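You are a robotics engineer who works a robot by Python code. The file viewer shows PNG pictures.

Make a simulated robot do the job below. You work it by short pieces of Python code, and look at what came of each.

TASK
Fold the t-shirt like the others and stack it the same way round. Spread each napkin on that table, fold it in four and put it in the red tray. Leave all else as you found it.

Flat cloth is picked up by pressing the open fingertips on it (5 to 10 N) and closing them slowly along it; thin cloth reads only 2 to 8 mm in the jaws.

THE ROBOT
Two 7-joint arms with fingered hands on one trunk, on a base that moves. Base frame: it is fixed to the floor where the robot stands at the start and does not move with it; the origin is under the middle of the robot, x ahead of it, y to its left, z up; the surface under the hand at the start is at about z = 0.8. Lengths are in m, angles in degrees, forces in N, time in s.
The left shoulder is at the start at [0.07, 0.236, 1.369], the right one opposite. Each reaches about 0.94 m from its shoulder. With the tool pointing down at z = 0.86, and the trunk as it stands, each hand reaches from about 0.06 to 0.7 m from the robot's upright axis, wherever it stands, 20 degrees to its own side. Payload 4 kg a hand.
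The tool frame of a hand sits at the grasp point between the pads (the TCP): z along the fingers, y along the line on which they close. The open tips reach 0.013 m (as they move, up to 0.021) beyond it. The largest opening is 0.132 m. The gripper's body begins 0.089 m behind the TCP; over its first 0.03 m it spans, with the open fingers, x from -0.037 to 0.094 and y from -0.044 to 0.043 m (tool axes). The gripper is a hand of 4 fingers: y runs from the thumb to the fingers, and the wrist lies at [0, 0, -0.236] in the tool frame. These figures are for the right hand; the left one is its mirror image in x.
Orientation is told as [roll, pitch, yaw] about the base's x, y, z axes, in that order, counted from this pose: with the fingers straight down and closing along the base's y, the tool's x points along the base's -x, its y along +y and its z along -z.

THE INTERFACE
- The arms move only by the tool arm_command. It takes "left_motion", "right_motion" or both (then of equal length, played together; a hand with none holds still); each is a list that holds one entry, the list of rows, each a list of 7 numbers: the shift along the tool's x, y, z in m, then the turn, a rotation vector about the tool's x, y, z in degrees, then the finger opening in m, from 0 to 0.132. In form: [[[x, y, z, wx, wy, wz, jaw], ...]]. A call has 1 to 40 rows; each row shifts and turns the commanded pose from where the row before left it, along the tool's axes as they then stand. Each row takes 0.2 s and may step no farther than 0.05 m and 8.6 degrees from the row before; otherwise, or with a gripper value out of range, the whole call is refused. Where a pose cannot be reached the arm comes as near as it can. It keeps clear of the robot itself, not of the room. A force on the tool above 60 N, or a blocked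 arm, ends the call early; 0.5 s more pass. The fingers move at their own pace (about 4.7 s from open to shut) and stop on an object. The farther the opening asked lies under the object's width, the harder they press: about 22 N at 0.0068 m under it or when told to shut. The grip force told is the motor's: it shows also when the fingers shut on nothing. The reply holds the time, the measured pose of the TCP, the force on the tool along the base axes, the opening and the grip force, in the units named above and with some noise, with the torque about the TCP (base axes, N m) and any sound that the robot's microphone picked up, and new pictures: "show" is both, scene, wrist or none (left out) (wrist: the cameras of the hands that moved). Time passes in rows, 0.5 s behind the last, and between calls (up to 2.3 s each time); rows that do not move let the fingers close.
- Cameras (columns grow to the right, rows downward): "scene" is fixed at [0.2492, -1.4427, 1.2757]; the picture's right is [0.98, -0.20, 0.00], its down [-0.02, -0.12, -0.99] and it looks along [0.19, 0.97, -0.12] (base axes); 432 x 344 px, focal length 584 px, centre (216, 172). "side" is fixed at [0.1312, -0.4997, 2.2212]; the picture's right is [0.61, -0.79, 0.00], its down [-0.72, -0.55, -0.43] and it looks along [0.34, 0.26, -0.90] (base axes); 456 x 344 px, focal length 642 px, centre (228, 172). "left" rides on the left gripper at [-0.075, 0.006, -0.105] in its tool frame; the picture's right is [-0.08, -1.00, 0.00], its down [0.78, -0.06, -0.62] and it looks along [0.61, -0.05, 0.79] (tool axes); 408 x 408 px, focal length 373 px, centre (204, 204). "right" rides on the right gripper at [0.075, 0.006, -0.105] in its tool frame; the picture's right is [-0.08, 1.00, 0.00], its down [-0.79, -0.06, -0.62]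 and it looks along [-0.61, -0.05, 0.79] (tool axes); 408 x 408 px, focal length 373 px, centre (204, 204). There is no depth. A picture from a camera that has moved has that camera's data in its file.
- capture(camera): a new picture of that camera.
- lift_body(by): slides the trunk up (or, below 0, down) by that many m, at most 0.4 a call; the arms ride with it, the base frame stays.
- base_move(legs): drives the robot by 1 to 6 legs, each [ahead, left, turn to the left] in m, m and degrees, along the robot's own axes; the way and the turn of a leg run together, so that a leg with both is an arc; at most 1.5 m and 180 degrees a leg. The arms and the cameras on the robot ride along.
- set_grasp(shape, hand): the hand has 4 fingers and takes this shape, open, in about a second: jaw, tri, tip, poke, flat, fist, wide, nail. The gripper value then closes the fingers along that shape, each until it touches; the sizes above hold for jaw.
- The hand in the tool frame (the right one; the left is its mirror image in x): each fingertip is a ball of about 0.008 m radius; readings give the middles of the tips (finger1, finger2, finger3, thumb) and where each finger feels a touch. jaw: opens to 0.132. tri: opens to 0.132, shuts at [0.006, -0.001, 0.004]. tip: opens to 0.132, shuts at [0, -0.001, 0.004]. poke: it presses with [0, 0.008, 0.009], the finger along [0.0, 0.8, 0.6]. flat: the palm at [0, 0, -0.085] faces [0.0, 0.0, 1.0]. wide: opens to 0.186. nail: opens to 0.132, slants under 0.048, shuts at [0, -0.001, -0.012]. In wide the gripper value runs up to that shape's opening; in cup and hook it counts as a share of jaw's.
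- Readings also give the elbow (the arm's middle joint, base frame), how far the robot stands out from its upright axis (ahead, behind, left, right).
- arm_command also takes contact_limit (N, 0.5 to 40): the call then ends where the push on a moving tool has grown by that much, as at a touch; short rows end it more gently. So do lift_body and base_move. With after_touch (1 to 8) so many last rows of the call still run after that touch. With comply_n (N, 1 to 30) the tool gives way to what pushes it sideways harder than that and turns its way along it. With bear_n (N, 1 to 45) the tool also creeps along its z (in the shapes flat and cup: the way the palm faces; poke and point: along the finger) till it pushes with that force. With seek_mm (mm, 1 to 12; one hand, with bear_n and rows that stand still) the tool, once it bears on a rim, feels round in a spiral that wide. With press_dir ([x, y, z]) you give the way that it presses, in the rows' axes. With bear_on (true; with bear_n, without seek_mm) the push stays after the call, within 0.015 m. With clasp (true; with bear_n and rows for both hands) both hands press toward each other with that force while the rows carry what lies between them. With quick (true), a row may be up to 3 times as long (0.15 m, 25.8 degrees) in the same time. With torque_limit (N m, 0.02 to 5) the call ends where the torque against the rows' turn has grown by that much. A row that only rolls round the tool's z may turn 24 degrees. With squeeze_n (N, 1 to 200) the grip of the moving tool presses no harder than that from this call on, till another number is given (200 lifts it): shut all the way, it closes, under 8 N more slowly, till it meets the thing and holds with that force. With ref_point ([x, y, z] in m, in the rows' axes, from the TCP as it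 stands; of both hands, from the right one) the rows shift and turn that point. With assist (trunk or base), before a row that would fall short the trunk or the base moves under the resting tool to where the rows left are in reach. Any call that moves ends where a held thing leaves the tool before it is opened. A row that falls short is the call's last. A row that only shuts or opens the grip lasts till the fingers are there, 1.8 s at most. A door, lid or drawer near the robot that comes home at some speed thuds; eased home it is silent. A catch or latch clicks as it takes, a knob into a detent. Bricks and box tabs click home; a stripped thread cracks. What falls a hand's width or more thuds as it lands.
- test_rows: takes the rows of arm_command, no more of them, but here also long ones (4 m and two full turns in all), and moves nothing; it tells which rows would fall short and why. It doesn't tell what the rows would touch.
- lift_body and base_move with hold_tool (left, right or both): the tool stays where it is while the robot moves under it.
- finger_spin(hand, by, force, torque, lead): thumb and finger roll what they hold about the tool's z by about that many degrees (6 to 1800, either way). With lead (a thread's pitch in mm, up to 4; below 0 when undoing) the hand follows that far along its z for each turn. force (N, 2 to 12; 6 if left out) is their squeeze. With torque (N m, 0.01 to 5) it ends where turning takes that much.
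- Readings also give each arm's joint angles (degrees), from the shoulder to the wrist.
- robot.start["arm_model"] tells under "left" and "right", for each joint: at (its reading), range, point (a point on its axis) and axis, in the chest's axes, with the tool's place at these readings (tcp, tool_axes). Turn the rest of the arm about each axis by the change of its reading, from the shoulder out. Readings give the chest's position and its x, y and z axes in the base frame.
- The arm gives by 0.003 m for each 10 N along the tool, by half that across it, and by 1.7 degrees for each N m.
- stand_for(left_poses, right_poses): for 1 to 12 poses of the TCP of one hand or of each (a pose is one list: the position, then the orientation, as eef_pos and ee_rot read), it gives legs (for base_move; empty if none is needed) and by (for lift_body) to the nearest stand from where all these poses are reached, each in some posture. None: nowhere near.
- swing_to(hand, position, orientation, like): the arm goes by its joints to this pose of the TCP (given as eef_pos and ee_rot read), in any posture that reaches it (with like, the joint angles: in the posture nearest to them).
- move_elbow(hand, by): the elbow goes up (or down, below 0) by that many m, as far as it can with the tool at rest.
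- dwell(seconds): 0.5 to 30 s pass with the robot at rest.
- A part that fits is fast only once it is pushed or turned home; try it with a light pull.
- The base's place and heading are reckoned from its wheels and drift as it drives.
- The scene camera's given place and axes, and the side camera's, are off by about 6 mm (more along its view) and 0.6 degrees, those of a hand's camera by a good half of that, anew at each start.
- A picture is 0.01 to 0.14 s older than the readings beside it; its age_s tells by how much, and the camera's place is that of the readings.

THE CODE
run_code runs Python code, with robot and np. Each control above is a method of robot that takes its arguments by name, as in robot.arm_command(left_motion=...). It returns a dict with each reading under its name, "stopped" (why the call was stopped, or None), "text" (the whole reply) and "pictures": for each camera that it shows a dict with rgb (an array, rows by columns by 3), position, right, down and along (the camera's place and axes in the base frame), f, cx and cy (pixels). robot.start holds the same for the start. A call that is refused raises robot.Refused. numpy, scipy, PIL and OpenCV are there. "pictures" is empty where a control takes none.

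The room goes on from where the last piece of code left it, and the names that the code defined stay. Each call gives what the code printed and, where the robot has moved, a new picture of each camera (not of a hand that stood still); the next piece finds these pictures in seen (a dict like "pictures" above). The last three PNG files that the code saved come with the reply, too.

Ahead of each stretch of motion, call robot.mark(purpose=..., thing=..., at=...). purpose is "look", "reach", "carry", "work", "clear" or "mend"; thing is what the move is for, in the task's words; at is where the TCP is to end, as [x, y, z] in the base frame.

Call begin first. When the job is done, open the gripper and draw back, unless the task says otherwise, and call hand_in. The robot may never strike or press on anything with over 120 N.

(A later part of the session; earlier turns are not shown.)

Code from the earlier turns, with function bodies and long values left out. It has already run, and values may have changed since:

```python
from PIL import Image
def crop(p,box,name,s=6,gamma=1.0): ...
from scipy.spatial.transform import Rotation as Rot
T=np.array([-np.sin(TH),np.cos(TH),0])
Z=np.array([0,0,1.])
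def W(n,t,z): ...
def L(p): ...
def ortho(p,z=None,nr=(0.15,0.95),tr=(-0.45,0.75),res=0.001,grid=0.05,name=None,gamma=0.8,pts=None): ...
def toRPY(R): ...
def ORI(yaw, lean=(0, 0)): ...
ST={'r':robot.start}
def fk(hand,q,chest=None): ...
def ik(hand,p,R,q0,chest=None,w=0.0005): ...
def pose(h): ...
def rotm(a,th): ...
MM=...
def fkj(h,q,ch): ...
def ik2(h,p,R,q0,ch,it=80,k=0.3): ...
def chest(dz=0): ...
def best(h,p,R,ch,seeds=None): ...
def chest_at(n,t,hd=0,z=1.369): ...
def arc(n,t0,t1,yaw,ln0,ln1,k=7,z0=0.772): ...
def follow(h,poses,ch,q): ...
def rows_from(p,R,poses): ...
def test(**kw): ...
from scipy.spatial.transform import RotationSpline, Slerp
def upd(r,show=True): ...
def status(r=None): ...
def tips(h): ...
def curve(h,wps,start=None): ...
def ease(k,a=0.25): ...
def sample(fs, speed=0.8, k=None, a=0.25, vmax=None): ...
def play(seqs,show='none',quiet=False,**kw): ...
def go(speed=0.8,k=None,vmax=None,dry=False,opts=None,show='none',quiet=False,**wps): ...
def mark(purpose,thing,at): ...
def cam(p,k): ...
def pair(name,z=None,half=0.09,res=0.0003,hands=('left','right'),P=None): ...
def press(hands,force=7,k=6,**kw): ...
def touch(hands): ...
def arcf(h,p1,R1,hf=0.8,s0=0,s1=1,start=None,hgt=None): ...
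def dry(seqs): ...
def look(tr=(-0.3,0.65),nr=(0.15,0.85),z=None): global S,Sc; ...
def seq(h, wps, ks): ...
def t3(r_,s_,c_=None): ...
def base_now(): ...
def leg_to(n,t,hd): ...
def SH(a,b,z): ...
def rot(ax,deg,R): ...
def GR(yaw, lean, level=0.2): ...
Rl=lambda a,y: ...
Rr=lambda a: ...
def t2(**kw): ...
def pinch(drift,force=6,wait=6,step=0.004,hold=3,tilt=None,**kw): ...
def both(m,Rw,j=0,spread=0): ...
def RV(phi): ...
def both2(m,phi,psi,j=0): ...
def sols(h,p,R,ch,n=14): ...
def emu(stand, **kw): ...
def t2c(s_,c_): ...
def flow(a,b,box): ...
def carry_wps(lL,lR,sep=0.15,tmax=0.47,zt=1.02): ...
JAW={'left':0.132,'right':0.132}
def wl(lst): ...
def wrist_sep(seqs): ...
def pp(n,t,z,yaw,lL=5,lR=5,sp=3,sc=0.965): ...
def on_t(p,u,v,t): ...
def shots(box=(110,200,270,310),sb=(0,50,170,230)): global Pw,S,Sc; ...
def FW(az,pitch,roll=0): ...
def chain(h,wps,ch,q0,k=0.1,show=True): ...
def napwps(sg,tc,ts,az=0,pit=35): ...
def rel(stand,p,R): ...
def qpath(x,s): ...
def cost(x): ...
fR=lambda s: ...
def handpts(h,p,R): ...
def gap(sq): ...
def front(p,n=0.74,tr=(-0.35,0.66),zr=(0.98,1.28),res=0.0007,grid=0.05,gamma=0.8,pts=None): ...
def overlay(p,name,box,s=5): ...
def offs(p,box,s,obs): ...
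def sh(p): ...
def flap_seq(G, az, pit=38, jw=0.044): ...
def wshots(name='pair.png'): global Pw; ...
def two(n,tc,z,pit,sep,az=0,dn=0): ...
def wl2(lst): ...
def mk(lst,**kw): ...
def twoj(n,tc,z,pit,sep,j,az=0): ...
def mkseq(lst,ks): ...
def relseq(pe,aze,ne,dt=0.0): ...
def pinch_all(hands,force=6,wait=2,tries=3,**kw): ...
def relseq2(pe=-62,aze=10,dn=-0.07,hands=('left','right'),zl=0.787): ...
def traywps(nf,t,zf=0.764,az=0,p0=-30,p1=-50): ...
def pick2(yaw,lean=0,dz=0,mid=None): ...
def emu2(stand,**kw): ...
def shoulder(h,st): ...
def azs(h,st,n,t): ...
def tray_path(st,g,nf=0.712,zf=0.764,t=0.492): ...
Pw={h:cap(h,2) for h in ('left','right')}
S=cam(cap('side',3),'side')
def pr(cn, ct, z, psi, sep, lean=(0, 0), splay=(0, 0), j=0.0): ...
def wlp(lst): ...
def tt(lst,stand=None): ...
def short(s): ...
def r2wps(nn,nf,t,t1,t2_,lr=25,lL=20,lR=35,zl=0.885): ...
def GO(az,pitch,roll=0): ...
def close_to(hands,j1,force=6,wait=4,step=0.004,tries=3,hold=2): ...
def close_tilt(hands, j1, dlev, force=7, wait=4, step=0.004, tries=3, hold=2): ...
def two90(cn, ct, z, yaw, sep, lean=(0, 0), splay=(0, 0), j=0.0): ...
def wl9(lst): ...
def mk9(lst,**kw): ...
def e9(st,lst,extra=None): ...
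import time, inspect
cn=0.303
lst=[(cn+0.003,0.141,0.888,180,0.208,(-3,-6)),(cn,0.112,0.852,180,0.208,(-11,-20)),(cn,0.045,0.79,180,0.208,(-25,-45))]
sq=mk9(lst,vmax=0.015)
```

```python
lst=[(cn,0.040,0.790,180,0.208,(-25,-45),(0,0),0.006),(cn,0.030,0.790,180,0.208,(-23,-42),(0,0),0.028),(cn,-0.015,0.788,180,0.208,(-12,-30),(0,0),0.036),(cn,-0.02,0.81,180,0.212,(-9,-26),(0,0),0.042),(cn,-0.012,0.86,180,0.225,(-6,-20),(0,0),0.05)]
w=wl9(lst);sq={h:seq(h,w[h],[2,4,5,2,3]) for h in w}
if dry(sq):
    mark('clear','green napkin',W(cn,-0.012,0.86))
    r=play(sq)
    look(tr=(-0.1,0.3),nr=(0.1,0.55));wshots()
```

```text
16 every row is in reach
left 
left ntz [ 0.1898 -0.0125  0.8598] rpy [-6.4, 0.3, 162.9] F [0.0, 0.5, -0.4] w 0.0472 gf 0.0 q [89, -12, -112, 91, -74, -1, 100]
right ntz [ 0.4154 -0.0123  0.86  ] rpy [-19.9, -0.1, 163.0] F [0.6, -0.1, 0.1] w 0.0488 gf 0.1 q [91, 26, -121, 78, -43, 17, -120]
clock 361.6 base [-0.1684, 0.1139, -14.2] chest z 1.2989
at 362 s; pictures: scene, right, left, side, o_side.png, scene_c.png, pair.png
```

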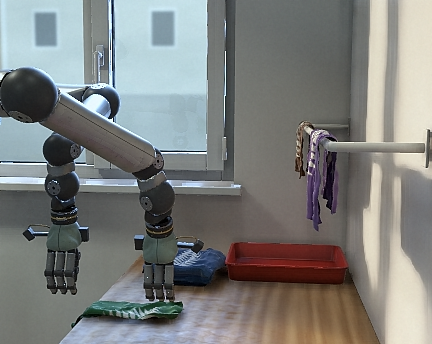

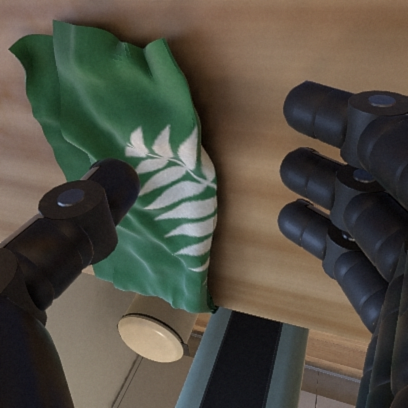

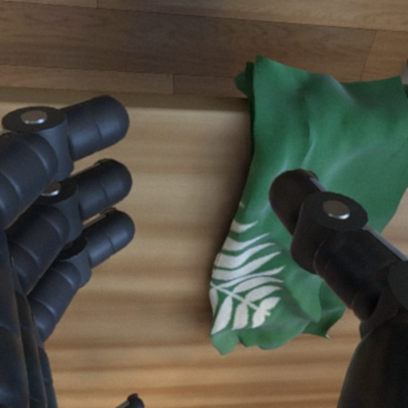

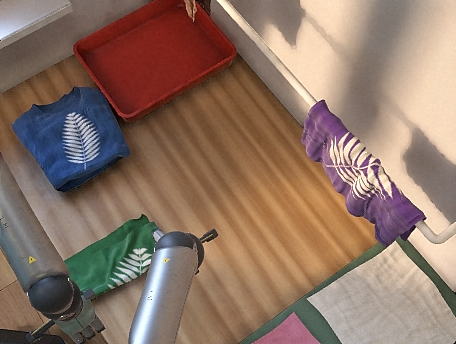

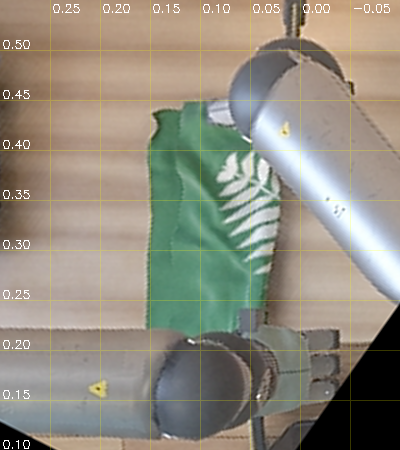

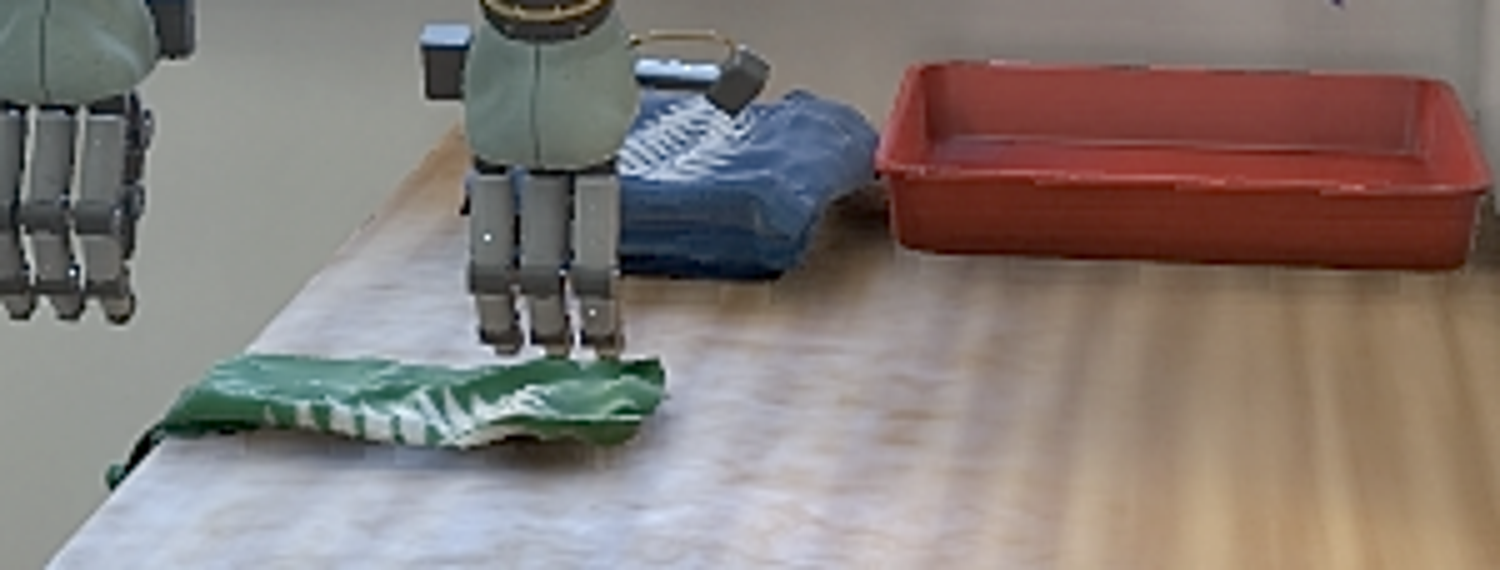

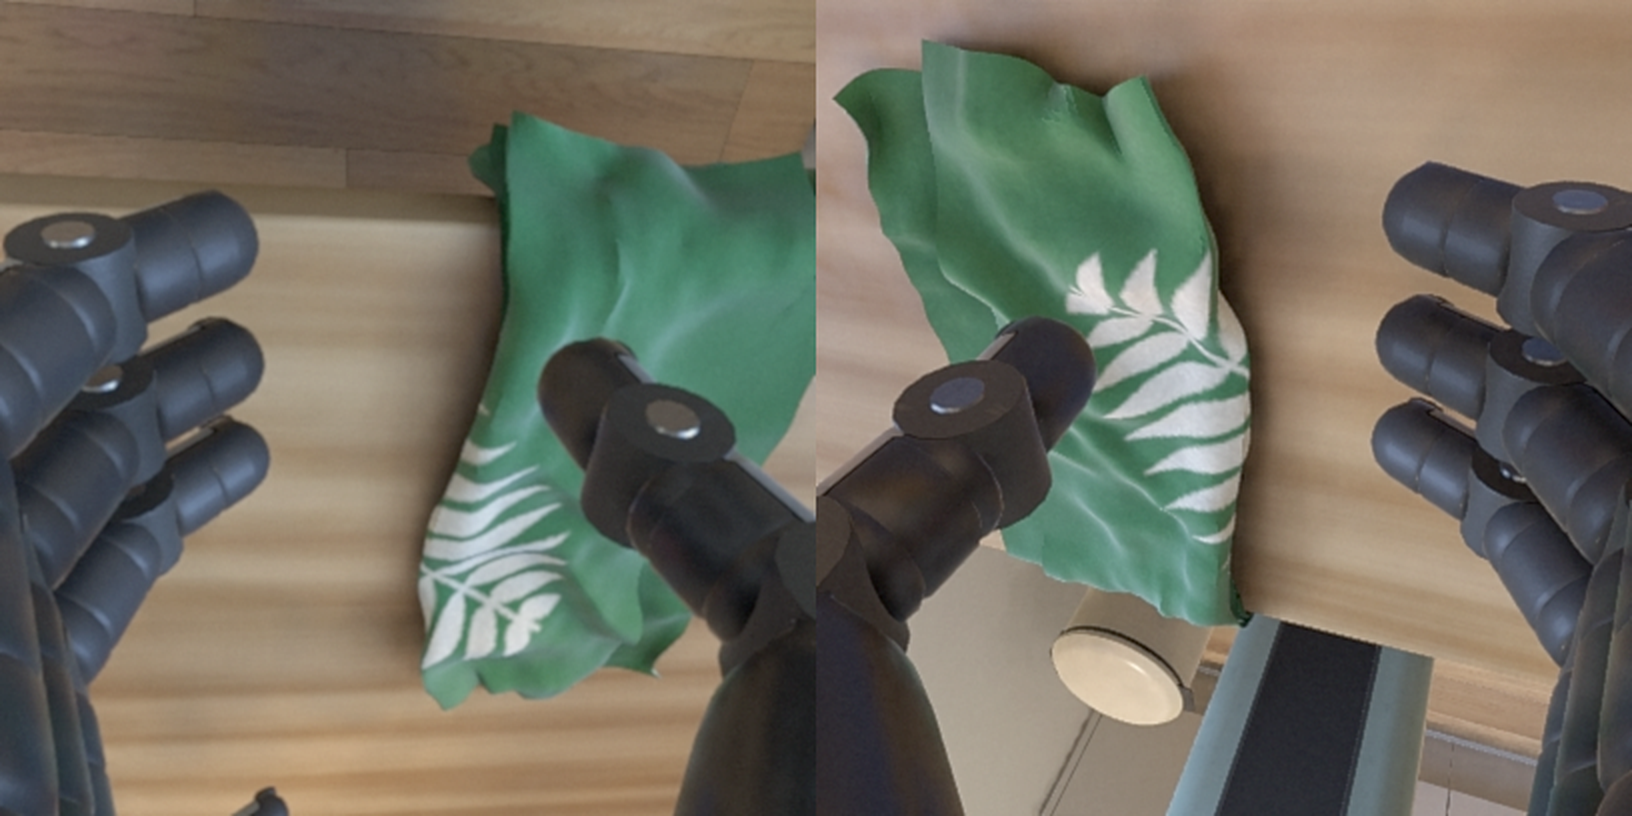

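```python
ims=[ortho(p,z=0.765,nr=(0.12,0.50),tr=(-0.02,0.2),res=0.0005,grid=0.02,gamma=0.7) for p in (sh(S),Pw['left'],Pw['right'])]
Image.fromarray(np.hstack(ims)).save('o3.png')
crop(S,(50,190,180,310),'side.png',9,0.7)
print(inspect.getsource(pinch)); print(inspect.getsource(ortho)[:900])
```

```text
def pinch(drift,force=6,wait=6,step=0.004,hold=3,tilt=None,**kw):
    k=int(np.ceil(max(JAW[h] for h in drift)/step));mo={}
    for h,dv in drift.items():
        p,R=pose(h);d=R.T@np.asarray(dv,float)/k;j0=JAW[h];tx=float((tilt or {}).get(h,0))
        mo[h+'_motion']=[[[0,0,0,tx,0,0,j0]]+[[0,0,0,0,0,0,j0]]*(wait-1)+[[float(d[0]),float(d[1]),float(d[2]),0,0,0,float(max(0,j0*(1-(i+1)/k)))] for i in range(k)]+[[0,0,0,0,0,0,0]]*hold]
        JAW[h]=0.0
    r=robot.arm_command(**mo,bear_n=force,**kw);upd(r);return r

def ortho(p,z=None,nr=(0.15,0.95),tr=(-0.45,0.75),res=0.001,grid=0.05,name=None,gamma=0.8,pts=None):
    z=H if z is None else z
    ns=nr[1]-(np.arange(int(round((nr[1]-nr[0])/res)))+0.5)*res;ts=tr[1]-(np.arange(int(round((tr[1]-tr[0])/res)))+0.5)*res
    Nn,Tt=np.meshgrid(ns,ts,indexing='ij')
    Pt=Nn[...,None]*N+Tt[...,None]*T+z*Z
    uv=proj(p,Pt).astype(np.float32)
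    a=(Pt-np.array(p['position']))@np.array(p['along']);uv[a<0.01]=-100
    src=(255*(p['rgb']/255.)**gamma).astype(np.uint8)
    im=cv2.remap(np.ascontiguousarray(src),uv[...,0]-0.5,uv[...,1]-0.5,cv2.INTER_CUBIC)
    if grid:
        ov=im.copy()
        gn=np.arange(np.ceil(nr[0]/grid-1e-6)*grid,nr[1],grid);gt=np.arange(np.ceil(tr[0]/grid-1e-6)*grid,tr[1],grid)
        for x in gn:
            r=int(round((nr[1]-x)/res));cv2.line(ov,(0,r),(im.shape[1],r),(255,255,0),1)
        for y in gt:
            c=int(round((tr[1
at 362 s; pictures: o3.png, side.png
```

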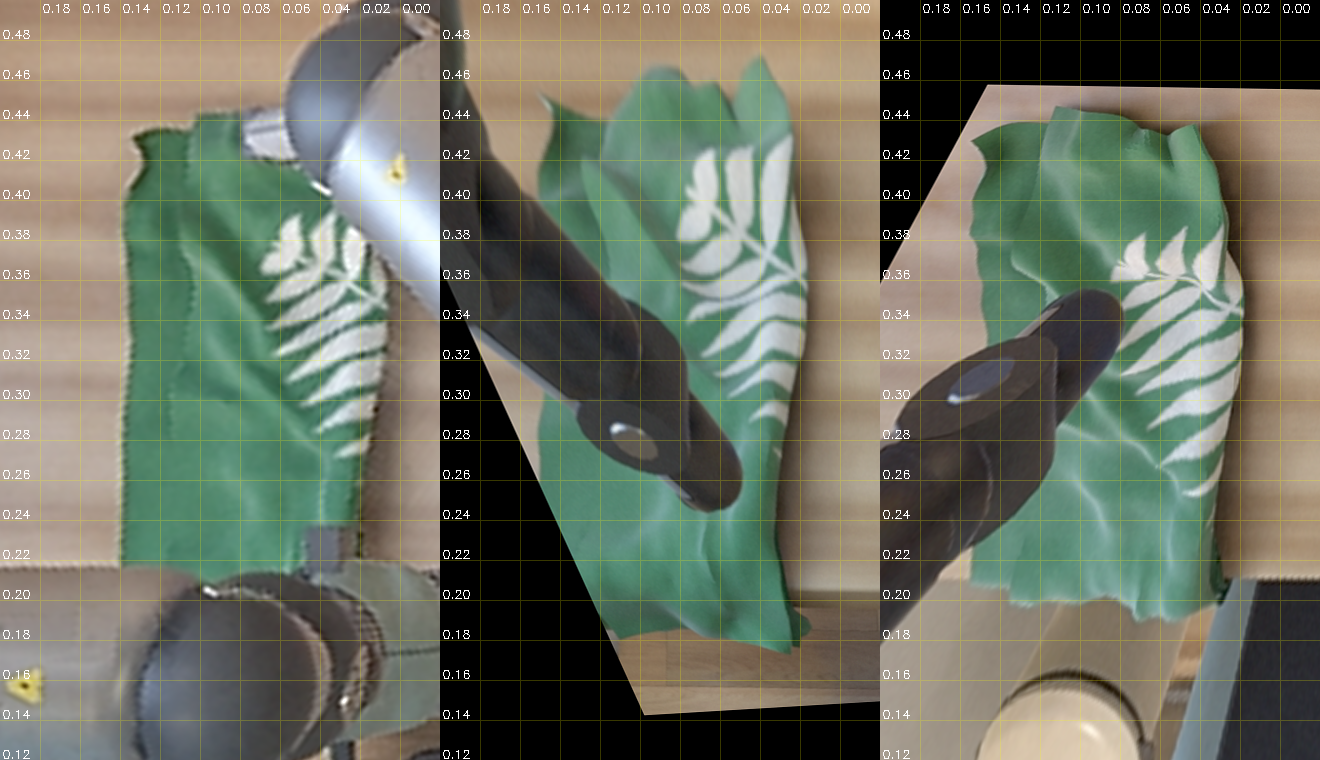

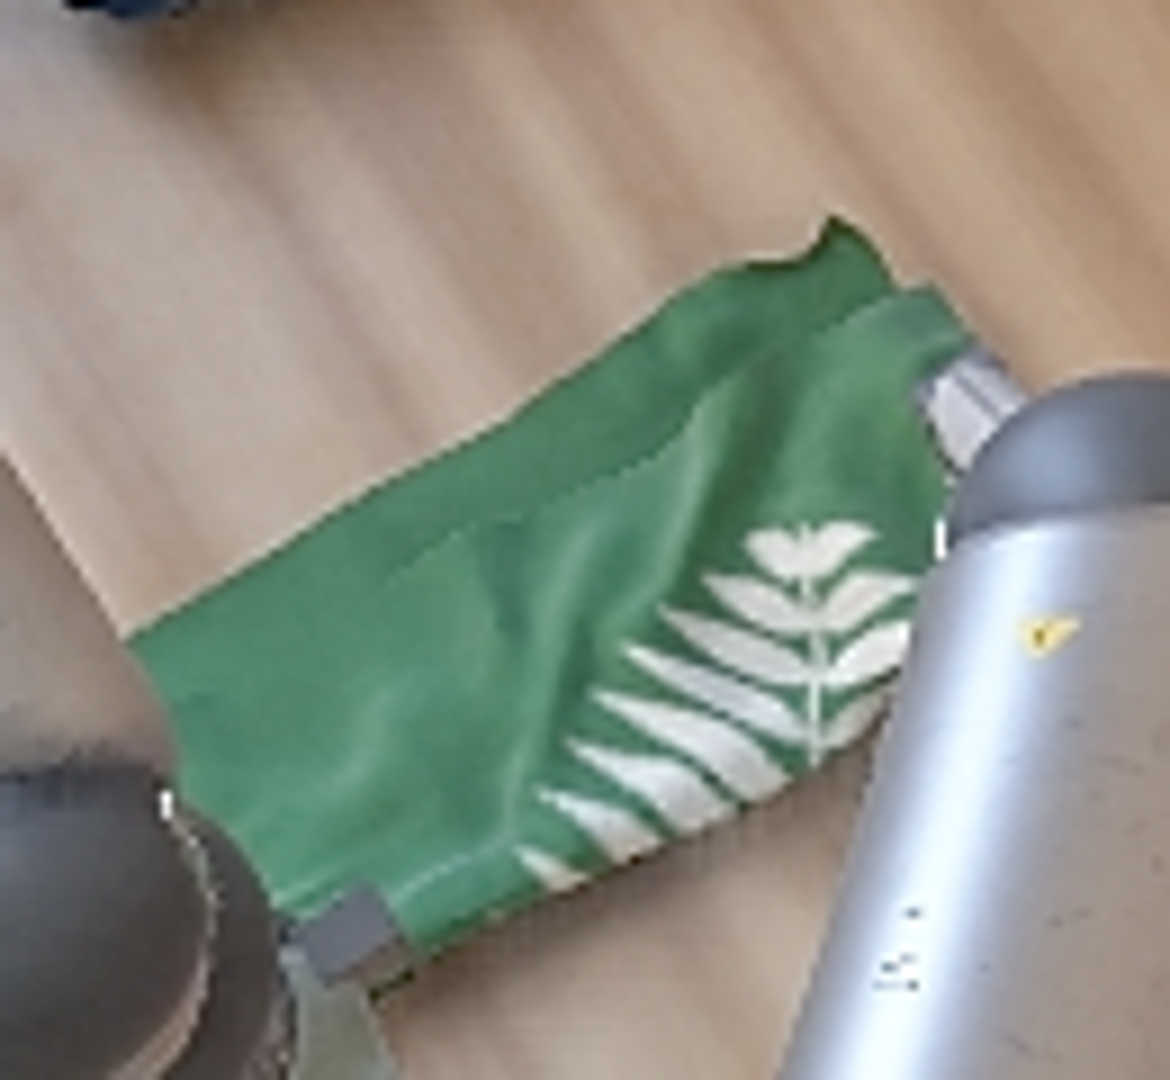

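```python
lst=[(0.315,0.07,0.835,180,0.18,(-9,-15),(5,5),0.05),(0.322,0.116,0.80,180,0.157,(-12,-12),(4,4),0.05),(0.322,0.118,0.787,180,0.157,(-12,-12),(4,4),0.05)]
sq=mk9(lst,vmax=0.03);dry(sq);print(gap(sq))
print(e9(base_now(),lst+[(0.322,0.146,0.782,180,0.157,(-12,-12),(4,4),0.05),(0.322,0.146,0.83,180,0.17,(-12,-12),(4,4),0.05)]))
for h in('left','right'):
    p,R,j=sq[h][-1];print(h,L(np.array([p+R@np.array(t) for t in ST['r'][h+'_fingertips']])),'wrist',L(p+R@np.array([0,0,-0.236])))
```

```text
8 every row is in reach
left 
0.054
every row is in reach
left [[0.2212 0.0876 0.7738]
 [0.2444 0.0872 0.7753]
 [0.2671 0.0876 0.7761]
 [0.2435 0.1521 0.7908]] wrist [0.2274 0.0689 1.0173]
right [[0.4223 0.0863 0.7731]
 [0.3995 0.0869 0.776 ]
 [0.376  0.0869 0.7769]
 [0.4006 0.1524 0.7897]] wrist [0.4166 0.0689 1.0173]
at 362 s; pictures: scene, side
```

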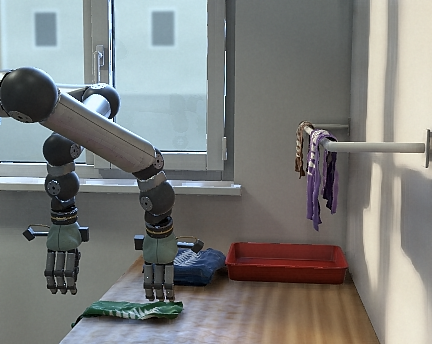

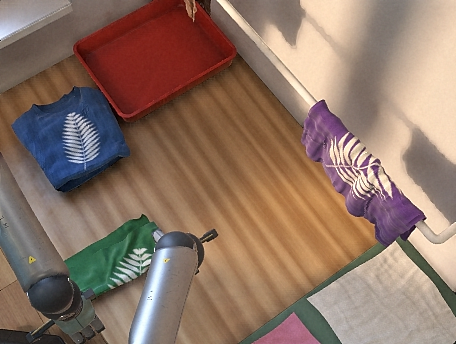

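```python
def drag(vs,force=3,wait=3,k=6,**kw):
    mo={}
    for h,v in vs.items():
        d=pose(h)[1].T@np.asarray(v,float)/k;j=JAW[h]
        mo[h+'_motion']=[[[0,0,0,0,0,0,j]]*wait+[[float(d[0]),float(d[1]),float(d[2]),0,0,0,j]]*k]
    R=pose(list(vs)[0])[1]
    r=robot.arm_command(**mo,bear_n=force,press_dir=[float(v) for v in R.T@(-Z)],**kw);upd(r);return r
mark('reach','green napkin',W(0.322,0.118,0.787))
r=play(sq,quiet=True)
mark('work','green napkin',W(0.322,0.144,0.783))
r=drag({'left':0.023*T,'right':0.028*T})
look(tr=(-0.1,0.3),nr=(0.1,0.55));wshots()
```

```text
left ntz [0.243  0.1406 0.782 ] rpy [-11.6, 4.0, 162.5] F [0.1, -0.6, 1.8] w 0.0482 gf 0.0 q [85, 4, -125, 94, -67, -12, 89]
right ntz [0.4005 0.146  0.7837] rpy [-11.6, -3.9, 162.7] F [-0.8, -0.4, 3.4] w 0.0492 gf 0.0 q [80, -9, -126, 43, -49, 25, -114]
clock 366.6 base [-0.1684, 0.1139, -14.2] chest z 1.302
at 367 s; pictures: scene, right, left, side, o_side.png, scene_c.png, pair.png
```

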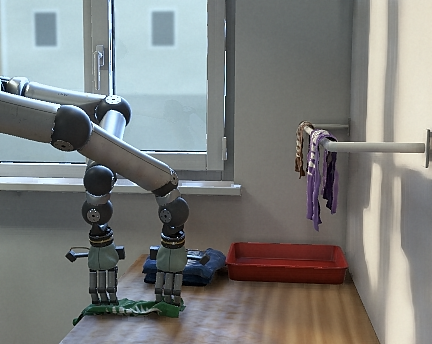

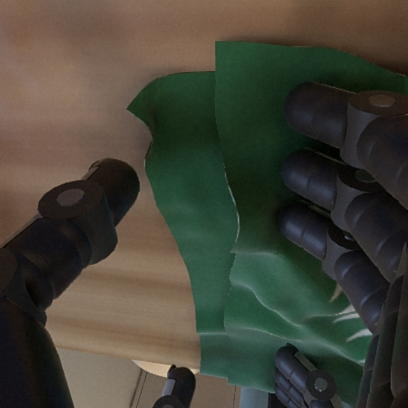

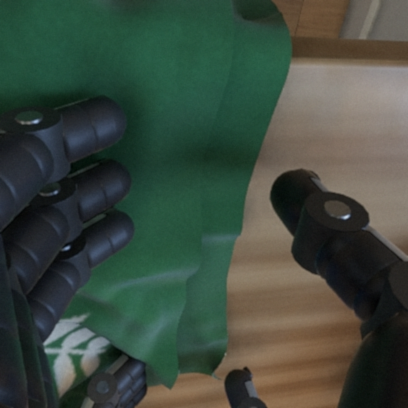

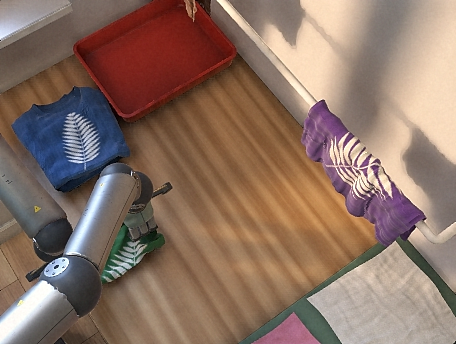

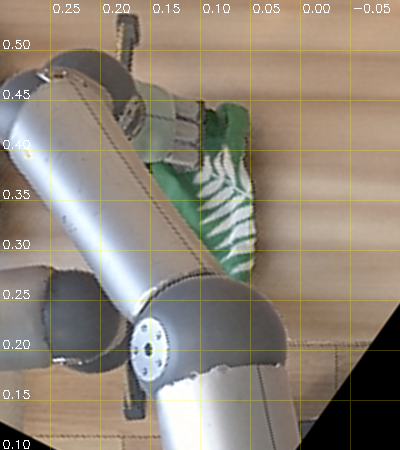

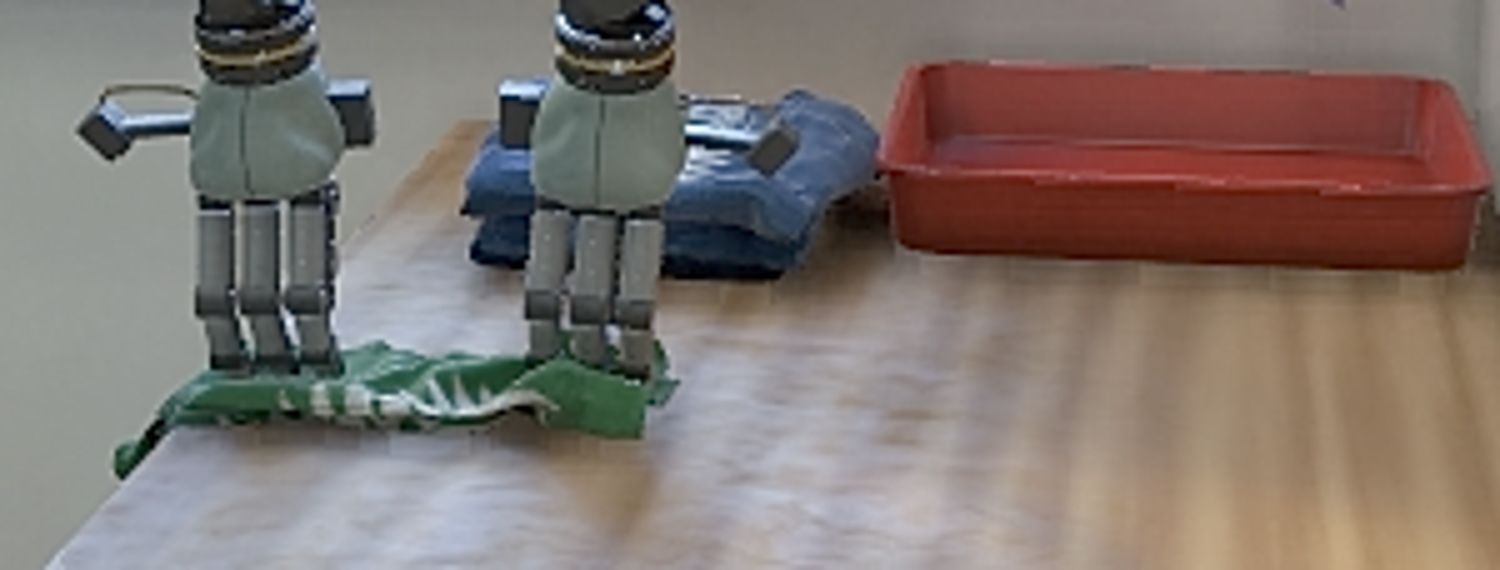

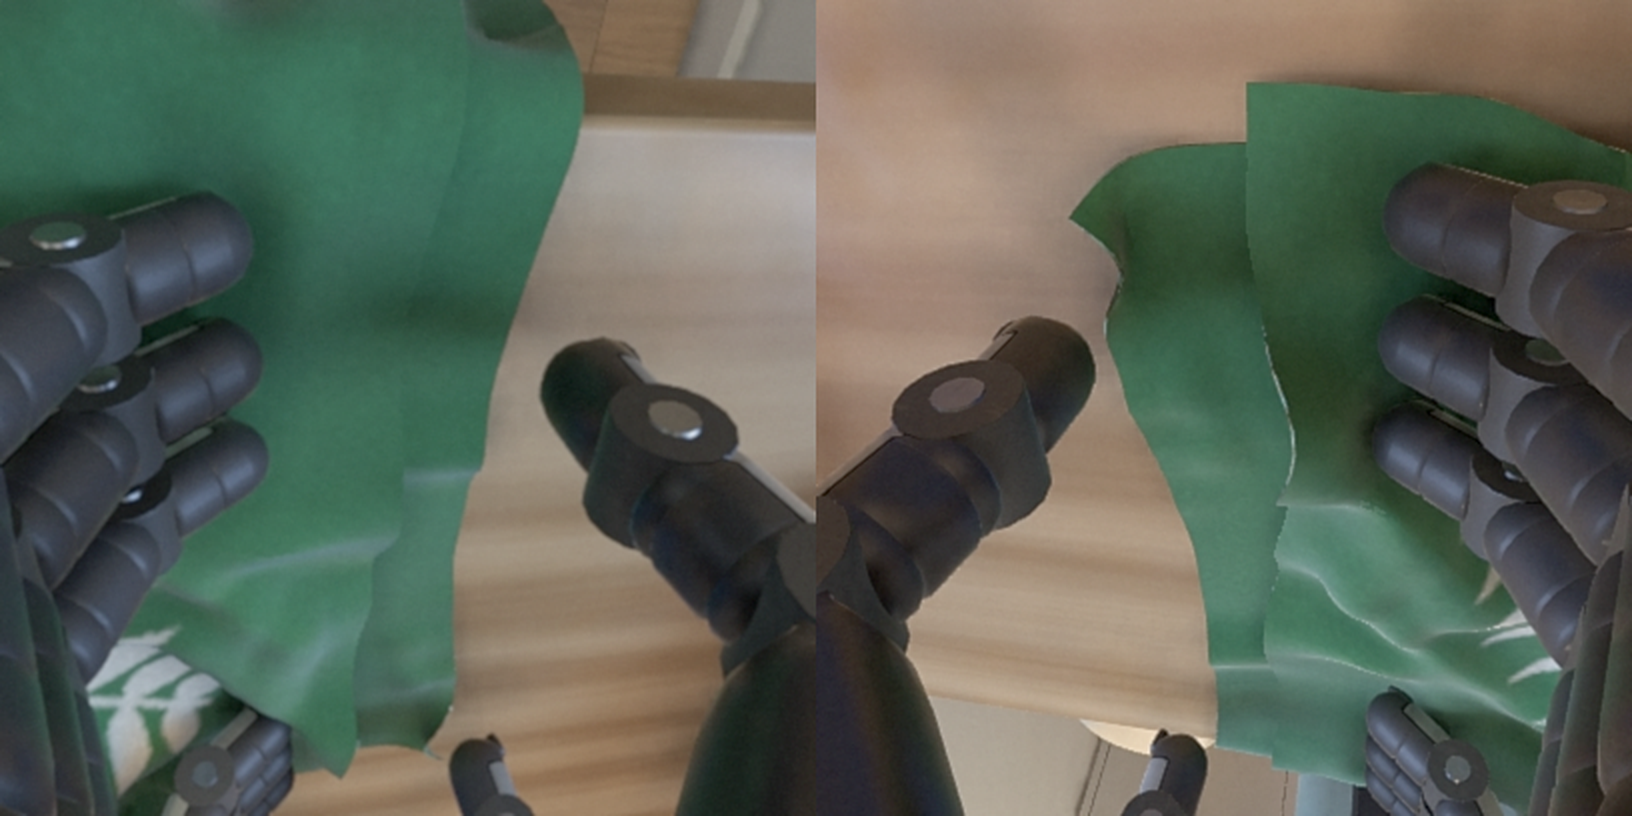

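```python
print(MM['left']['rg'].T,MM['right']['rg'].T)
tc=0.112
def lp(n,z,p,j=0.0,az=0,t=None): return (W(n,tc if t is None else t,z),FW(az,p),j)
pre=[(W(0.235,0.135,0.82),GR(183,-8,3),0.052),(W(0.19,0.11,0.85),GR(215,0,22),0.056)]
for az in (0,-10,-20):
  for pit in (-15,-25,-35):
    w=pre+[lp(0.145,0.80,pit-10,0.06,az),lp(0.15,0.757,pit,0.06,az),lp(0.19,0.757,pit,0.06,az),lp(0.19,0.768,pit,0,az),lp(0.175,0.83,-55,0,az),lp(0.175,0.885,-85,0,az),lp(0.24,0.85,-110,0,az),lp(0.29,0.79,-130,0,az),lp(0.34,0.79,-120,0.04,az)]
    print(az,pit,short(emu2(base_now(),left=w)))
```

```text
[[ -66.  -23. -147.    2.  -84. -115. -172.]
 [ 170.  147.  147.  144.   84.  115.  172.]] [[ -66.  -23. -147.    2.  -84. -115. -172.]
 [ 170.  147.  147.  144.   84.  115.  172.]]
0 -15 left : row 8, 9, 10, 11 (row 8: the arm would meet the robot's body; short by 0.052 m and 28.0 degrees 
0 -25 left : row 8, 9, 10, 11 (row 8: joint 6 at its end ; short by 0.005 m and 3.0 degrees 
0 -35 left : row 8, 9, 10, 11 (row 8: joint 6 at its end ; short by 0.005 m and 3.0 degrees 
-10 -15 left : row 8, 9, 10, 11 (row 8: the arm would meet the robot's body; short by 0.047 m and 25.0 degrees 
-10 -25 left : row 8, 9, 10, 11 (row 8: the arm would meet the robot's body; short by 0.047 m and 25.0 degrees 
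-10 -35 left : row 5, 8, 9, 10, 11 (row 5: joint 3, 7 at its end ; short by 0.011 m and 1.0 degrees 
-20 -15 left : row 8, 9, 10, 11 (row 8: joint 6 at its end ; short by 0.004 m and 2.0 degrees 
-20 -25 left : row 8, 9, 10, 11 (row 8: joint 6 at its end ; short by 0.004 m and 2.0 degrees 
-20 -35 left : row 8, 9, 10, 11 (row 8: joint 6 at its end ; short by 0.003 m and 2.0 degrees
at 367 s; pictures: scene, side
```

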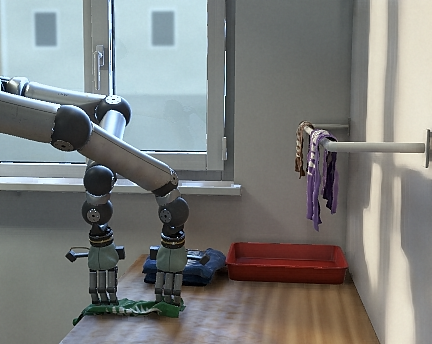

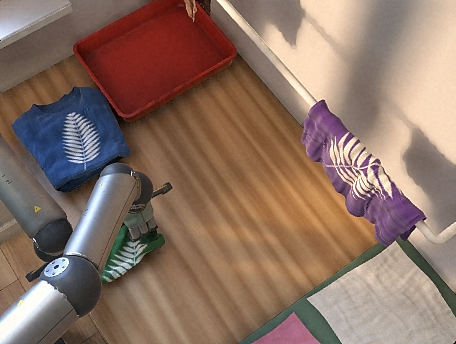

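```python
rng=np.random.default_rng(0)
def interp(wps,k=4):
    out=[]
    for (p,R),(p2,R2) in zip(wps[:-1],wps[1:]):
        sl=Slerp([0,1],Rot.from_matrix([R,R2]))
        out+=[(p+(p2-p)*i/k,sl(i/k).as_matrix()) for i in range(k)]
    return out+[wps[-1]]
def follow(h,wps,ch,q0,k=4):
    q=np.array(q0,float);res=[]
    for p,R in interp(wps,k):
        q,e,P,mg=ik2(h,p,R,q,ch,it=25,k=0.2);res.append((q.copy(),e,P,mg))
    return res
def seeds(h,p,R,ch,n=24):
    rg=MM[h]['rg'];S_=[]
    for i in range(n):
        q,e,P,mg=ik2(h,p,R,rng.uniform(rg[:,0],rg[:,1]),ch,it=90)
        if e<0.002 and all(np.abs(q-s).max()>25 for s in S_):S_.append(q)
    return S_
ch=chest()
for h in('left','right'):
  for nm,O in(('FW',FW),('GO',GO)):
    wps=[(W(n,tc,z),O(0,p)) for n,z,p in((0.19,0.765,-25),(0.175,0.83,-55),(0.175,0.885,-85),(0.24,0.85,-110),(0.29,0.79,-130))]
    for q in seeds(h,*wps[0],ch):
        rs=follow(h,wps,ch,q,3)
        print(h,nm,q.round().astype(int),'elb',L(rs[0][2][3]).round(2),'e',[round(r[1],3) for r in rs[::3]],rs[-1][0].round().astype(int))
```

```text
left FW [-25   9 -51 100  49  -7   0] elb [-0.25  0.33  0.98] e [np.float64(0.0), np.float64(0.0), np.float64(0.391), np.float64(0.71), np.float64(0.286)] [  87  -15  147   40   49   83 -120]
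left FW [  47    8 -123   97  -70 -113 -168] elb [0.1  0.33 1.05] e [np.float64(0.0), np.float64(0.2), np.float64(0.45), np.float64(0.074), np.float64(0.014)] [  41  -17   -9   35   10 -115    7]
left FW [  62    0 -147  103  -16 -105  161] elb [0.16 0.3  1.11] e [np.float64(0.001), np.float64(0.0), np.float64(0.019), np.float64(0.075), np.float64(0.013)] [  41  -17   -9   35   11 -115    7]
left GO [  52    6 -131   99  -56 -109    4] elb [0.12 0.33 1.07] e [np.float64(0.0), np.float64(0.0), np.float64(0.02), np.float64(0.076), np.float64(0.0)] [  54  -15   12   10  -42 -109 -126]
left GO [  -6   18  -77   97   71  -20 -168] elb [-0.17  0.38  0.96] e [np.float64(0.0), np.float64(0.0), np.float64(0.018), np.float64(0.076), np.float64(0.0)] [  54  -15   12   10  -42 -109 -126]
left GO [-40 -11 -24 103  18   2 163] elb [-0.33  0.21  1.03] e [np.float64(0.0), np.float64(0.0), np.float64(0.39), np.float64(0.709), np.float64(0.286)] [ 87 -15 147  41  49  83  60]
right FW [-20  -4 -57  88  60  -3  -1] elb [-0.22 -0.13  0.97] e [np.float64(0.0), np.float64(0.0), np.float64(0.42), np.float64(0.761), np.float64(0.35)] [  90  -17  147   42   49   83 -110]
right FW [  38    0 -111   84  -73 -115 -172] elb [ 0.09 -0.13  1.02] e [np.float64(0.001), np.float64(0.191), np.float64(0.397), np.float64(0.642), np.float64(0.0)] [  49  -22    0   20    2 -108   22]
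right FW [  54   -4 -138   93   -8 -106  147] elb [ 0.15 -0.11  1.08] e [np.float64(0.0), np.float64(0.0), np.float64(0.017), np.float64(0.054), np.float64(0.0)] [  49  -22   -1   19    7 -108   18]
right GO [-35 -17 -35  92  34   9 163] elb [-0.28 -0.06  1.02] e [np.float64(0.0), np.float64(0.0), np.float64(0.419), np.float64(0.76), np.float64(0.349)] [ 90 -17 147  42  49  83  70]
right GO [  -7    2  -75   84   75  -16 -171] elb [-0.15 -0.16  0.96] e [np.float64(0.0), np.float64(0.001), np.float64(0.017), np.float64(0.053), np.float64(0.0)] [  53  -20    7   11  -16 -104 -142]
right GO [  46   -1 -123   90  -48 -109   -8] elb [ 0.12 -0.13  1.05] e [np.float64(0.0), np.float64(0.0), np.float64(0.017), np.float64(0.053), np.float64(0.0)] [  53  -20    7   11  -16 -104 -142]
at 367 s; pictures: none, as the robot has not moved
```

```python
def FO(az,phi,O=FW): return rot(T,phi,O(az,0))
path=((0.15,0.757,20),(0.19,0.757,20),(0.19,0.775,20),(0.175,0.83,55),(0.175,0.885,85),(0.24,0.85,115),(0.29,0.79,140),(0.34,0.79,130))
for az in (-30,-45,-55):
    w=[(W(0.235,0.135,0.82),GR(183,-8,3),0.05),(W(0.19,0.13,0.85),FO(-60,75),0.05),(W(0.15,0.13,0.80),FO(az,45),0.05)]+[(W(n,tc,z),FO(az,p),0.05) for n,z,p in path]
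    print('left',az,short(emu2(base_now(),left=w)))
for h,azl in(('left',(-30,-45,-55)),('right',(30,45))):
  for az in azl:
    wps=[(W(n,tc,z),FO(az,p)) for n,z,p in path[1:]]
    for q in seeds(h,*wps[0],ch,16):
        rs=follow(h,wps,ch,q,3)
        print(h,az,q.round().astype(int),'elb',L(rs[0][2][3]).round(2),'e',[float(round(r[1],3)) for r in rs[::3]],rs[-1][0].round().astype(int))
```

```text
left -30 left : row 11 (row 11: joint 3, 7 at its end ; short by 0.027 m and 5.0 degrees 
left -45 every row is in reach
left -55 every row is in reach
left -30 [-17  32 -52 100  21   4  25] elb [-0.2   0.46  1.  ] e [0.0, 0.0, 0.0, 0.0, 0.0, 0.008, 0.018] [  66   -6 -147   12  -17   90  172]
left -30 [169 145 120 100  28   3  29] elb [-0.19  0.47  1.  ] e [0.0, 0.0, 0.005, 0.328, 0.43, 0.552, 0.589] [170 147 134  90 -84   6 172]
left -45 [-23  22 -21  96 -23  12  15] elb [-0.24  0.42  0.99] e [0.0, 0.0, 0.0, 0.0, 0.0, 0.0, 0.0] [  65    1 -133   19  -29   84  160]
left -45 [ -8  40 -56  97  10  14  34] elb [-0.16  0.5   1.02] e [0.0, 0.0, 0.0, 0.0, 0.0, 0.0, 0.0] [  65    1 -133   19  -29   84  160]
left -55 [  2  43 -63  92   6  23  40] elb [-0.13  0.51  1.03] e [0.0, 0.0, 0.0, 0.0, 0.0, 0.0, 0.0] [  62    5 -122   20  -33   82  154]
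left -55 [-17  26 -22  90 -33  19  16] elb [-0.2   0.44  0.99] e [0.0, 0.0, 0.0, 0.0, 0.0, 0.0, 0.0] [  62    5 -122   20  -33   82  154]
right 30 [ -8  24 -69  94  39  -2  24] elb [-0.14 -0.29  0.97] e [0.0, 0.0, 0.0, 0.0, 0.0, 0.001, 0.014] [  65  -10 -144   11  -23   85  172]
right 30 [-27  10 -37  97  11   5   5] elb [-0.22 -0.24  0.98] e [0.0, 0.0, 0.0, 0.0, 0.0, 0.001, 0.014] [  65  -10 -144   11  -23   85  172]
right 45 [ -4  31 -66  94  22   6  32] elb [-0.11 -0.33  0.99] e [0.0, 0.0, 0.0, 0.0, 0.0, 0.0, 0.0] [  65   -1 -122   21  -40   73  156]
at 367 s; pictures: scene, side
```

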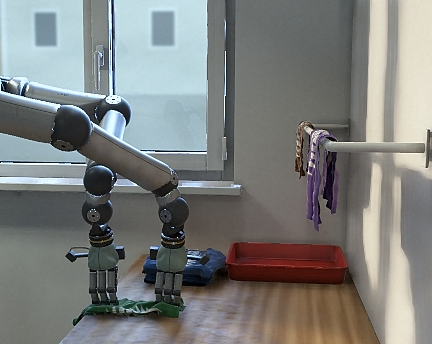

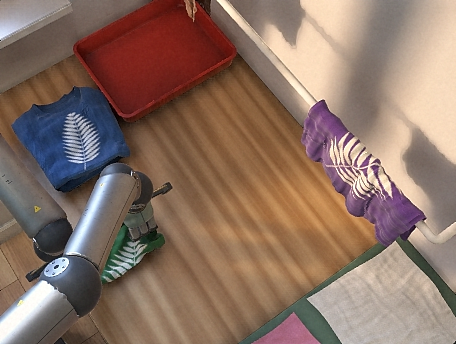

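```python
AZ=-42
wl=[(W(0.24,0.139,0.81),GR(181,-10,0),0.05),(W(0.195,0.135,0.845),FO(-68,78),0.054),(W(0.15,0.125,0.815),FO(AZ-5,48),0.058),(W(0.138,0.115,0.765),FO(AZ,22),0.06)]
wr=[(W(0.40,0.14,0.825),GR(178,-10,0),0.05),(W(0.41,0.04,0.89),GR(135,-5,0),0.048),(W(0.41,-0.07,0.94),GR(70,0,0),0.046),(W(0.40,-0.15,0.98),GR(5,10,0),0.044),(W(0.39,-0.21,1.02),FW(35,-50),0.044),(W(0.38,-0.26,1.06),FW(0,-10),0.044)]
print(short(emu2(base_now(),right=wr)))
fl,tl=curve('left',wl);fr_,tr_=curve('right',wr);print(tl,tr_)
def pad(sq):
    n=max(len(v) for v in sq.values());return {h:v+[v[-1]]*(n-len(v)) for h,v in sq.items()}
def dry2(sq):
    a={h+'_motion':[rows_from(*pose(h),ps[1::2][:40] if len(ps)>40 else ps)] for h,ps in sq.items()}
    t=robot.test_rows(**a)['text'].split('fingertips at')[0];print(len(next(iter(sq.values()))),t);return 'every row' in t
sq=pad({'left':sample({'left':fl},0.7)['left'],'right':sample({'right':fr_},0.95,a=0.12)['right']})
dry2(sq);print(gap(sq))
rs=follow('right',[pose('right')]+[w[:2] for w in wr],ch,ST['r']['right_joint angles'],3)
for r_ in rs[::3]:print(r_[0].round().astype(int),round(r_[1],3),L(r_[2][3]).round(2))
```

```text
right : row 1 (row 1: joint 2, 3 at its end ; short by 0.007 m and 2.0 degrees 
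20.84374876150746 36.561310809909976
43 left hand would fall short: row 2 (row 2: the arm would meet the other arm; short by 0.004 m and 2.0 degrees; another posture of the arm reaches the last pose; with assist the robot looks for a place from which the rows are in reach)
right hand would fall short: row 2 (row 2: the arm would meet the other arm; short by 0.01 m and 3.0 degrees; another posture of the arm reaches the last pose; with assist the robot looks for a place from which the rows are in reach)
left 
0.039
[  76   -9 -118   37  -55   21 -122] 0.0 [ 0.21 -0.07  1.21]
[  82  -23 -147   26  -47   56 -102] 0.044 [ 0.19 -0.01  1.23]
[  90    7 -112   62  -69   15  -76] 0.0 [ 0.24 -0.17  1.29]
[  99   23 -114   80  -70   11  -10] 0.0 [ 0.22 -0.27  1.34]
[ 106   25 -125   74  -75   29   43] 0.0 [ 0.21 -0.28  1.38]
[ 79  78 -85 118 -45  -8  92] 0.0 [ 0.   -0.5   1.29]
[ 33  79 -82 132  55 -39  49] 0.0 [-0.04 -0.51  1.23]
at 367 s; pictures: scene, side
```

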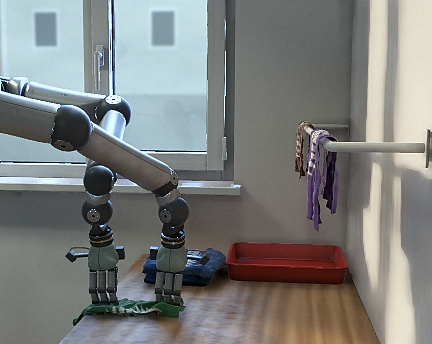

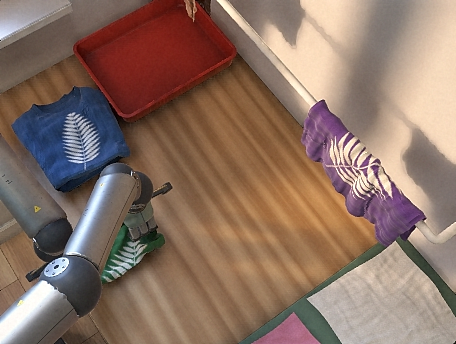

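```python
wl=[(W(0.238,0.142,0.81),GR(181,-8,0),0.05),(W(0.195,0.137,0.845),FO(-68,78),0.054),(W(0.15,0.125,0.815),FO(AZ-5,48),0.058),(W(0.138,0.115,0.765),FO(AZ,22),0.06)]
wr=[(W(0.403,0.135,0.81),GR(179,-14,0),0.05),(W(0.41,0.04,0.875),GR(140,-8,0),0.048),(W(0.41,-0.07,0.94),GR(70,0,0),0.046),(W(0.41,-0.15,0.98),GR(5,10,0),0.044),(W(0.42,-0.21,1.02),FW(35,-50),0.044),(W(0.43,-0.26,1.05),FW(0,-10),0.044)]
fl,tl=curve('left',wl);fr_,tr_=curve('right',wr)
sr=sample({'right':fr_},0.98,a=0.1)['right']
sq={'left':sample({'left':fl},k=len(sr)-4,a=0.25)['left'],'right':sr};sq=pad(sq)
dry(sq);dry2(sq);print(gap(sq))
```

```text
41 right hand would fall short: row 2, 3 (row 2: the arm would meet the other arm; short by 0.004 m and 2.0 degrees; another posture of the arm reaches the last pose; with assist the robot looks for a place from which the rows are in reach)
left 
41 left hand would fall short: row 2 (row 2: the arm would meet the other arm; short by 0.011 m and 6.0 degrees; another posture of the arm reaches the last pose; with assist the robot looks for a place from which the rows are in reach)
right hand would fall short: row 1, 2 (row 1: the arm would meet the other arm; short by 0.004 m and 2.0 degrees; another posture of the arm reaches the last pose; with assist the robot looks for a place from which the rows are in reach)
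left 
0.057
at 367 s; pictures: scene, side
```

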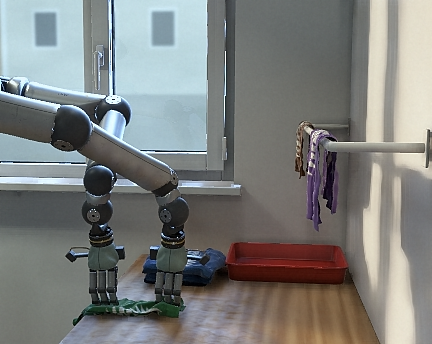

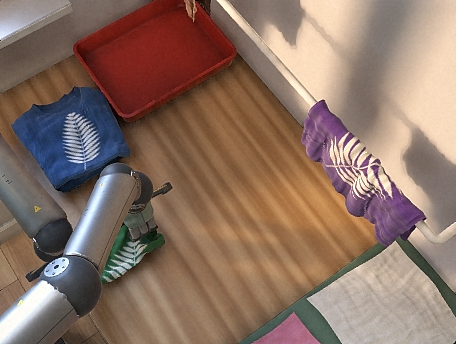

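```python
wl=[(W(0.240,0.141,0.81),GR(181,5,-8),0.05),(W(0.195,0.137,0.845),FO(-68,76),0.054),(W(0.15,0.125,0.815),FO(AZ-5,48),0.058),(W(0.138,0.115,0.765),FO(AZ,22),0.06)]
wr=[(W(0.402,0.137,0.812),GR(179,-5,-14),0.05),(W(0.41,0.04,0.875),GR(140,-2,-8),0.048),(W(0.41,-0.07,0.94),GR(70,0,0),0.046),(W(0.41,-0.15,0.98),GR(5,-5,10),0.044),(W(0.42,-0.21,1.02),FW(35,-50),0.044),(W(0.43,-0.26,1.05),FW(0,-10),0.044)]
fl,tl=curve('left',wl);fr_,tr_=curve('right',wr)
sr=sample({'right':fr_},0.98,a=0.1)['right']
sq={'left':sample({'left':fl},k=len(sr)-4,a=0.25)['left'],'right':sr};sq=pad(sq)
dry(sq);dry2(sq);print(gap(sq))
# lowest hand points on the way
for i in range(0,len(sq['left']),4):
    p,R,j=sq['left'][i];P_,r_=handpts('left',p,R);print(i,L(p).round(3),L(P_[4]).round(2),round((P_[:,2]-r_).min(),3))
```

```text
39 every row is in reach
left 
39 every row is in reach
left 
0.057
0 [0.243 0.141 0.786] [0.23 0.09 1.02] 0.756
4 [0.236 0.141 0.816] [0.23 0.13 1.05] 0.786
8 [0.227 0.141 0.83 ] [0.25 0.19 1.06] 0.8
12 [0.219 0.141 0.839] [0.25 0.26 1.04] 0.809
16 [0.21  0.14  0.844] [0.23 0.32 1.  ] 0.814
20 [0.198 0.138 0.845] [0.18 0.35 0.94] 0.815
24 [0.169 0.13  0.833] [0.1  0.33 0.94] 0.803
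28 [0.144 0.122 0.802] [0.02 0.29 0.91] 0.772
32 [0.138 0.116 0.77 ] [-0.02  0.28  0.84] 0.74
36 [0.138 0.115 0.765] [-0.02  0.27  0.83] 0.734
at 367 s; pictures: scene, side
```

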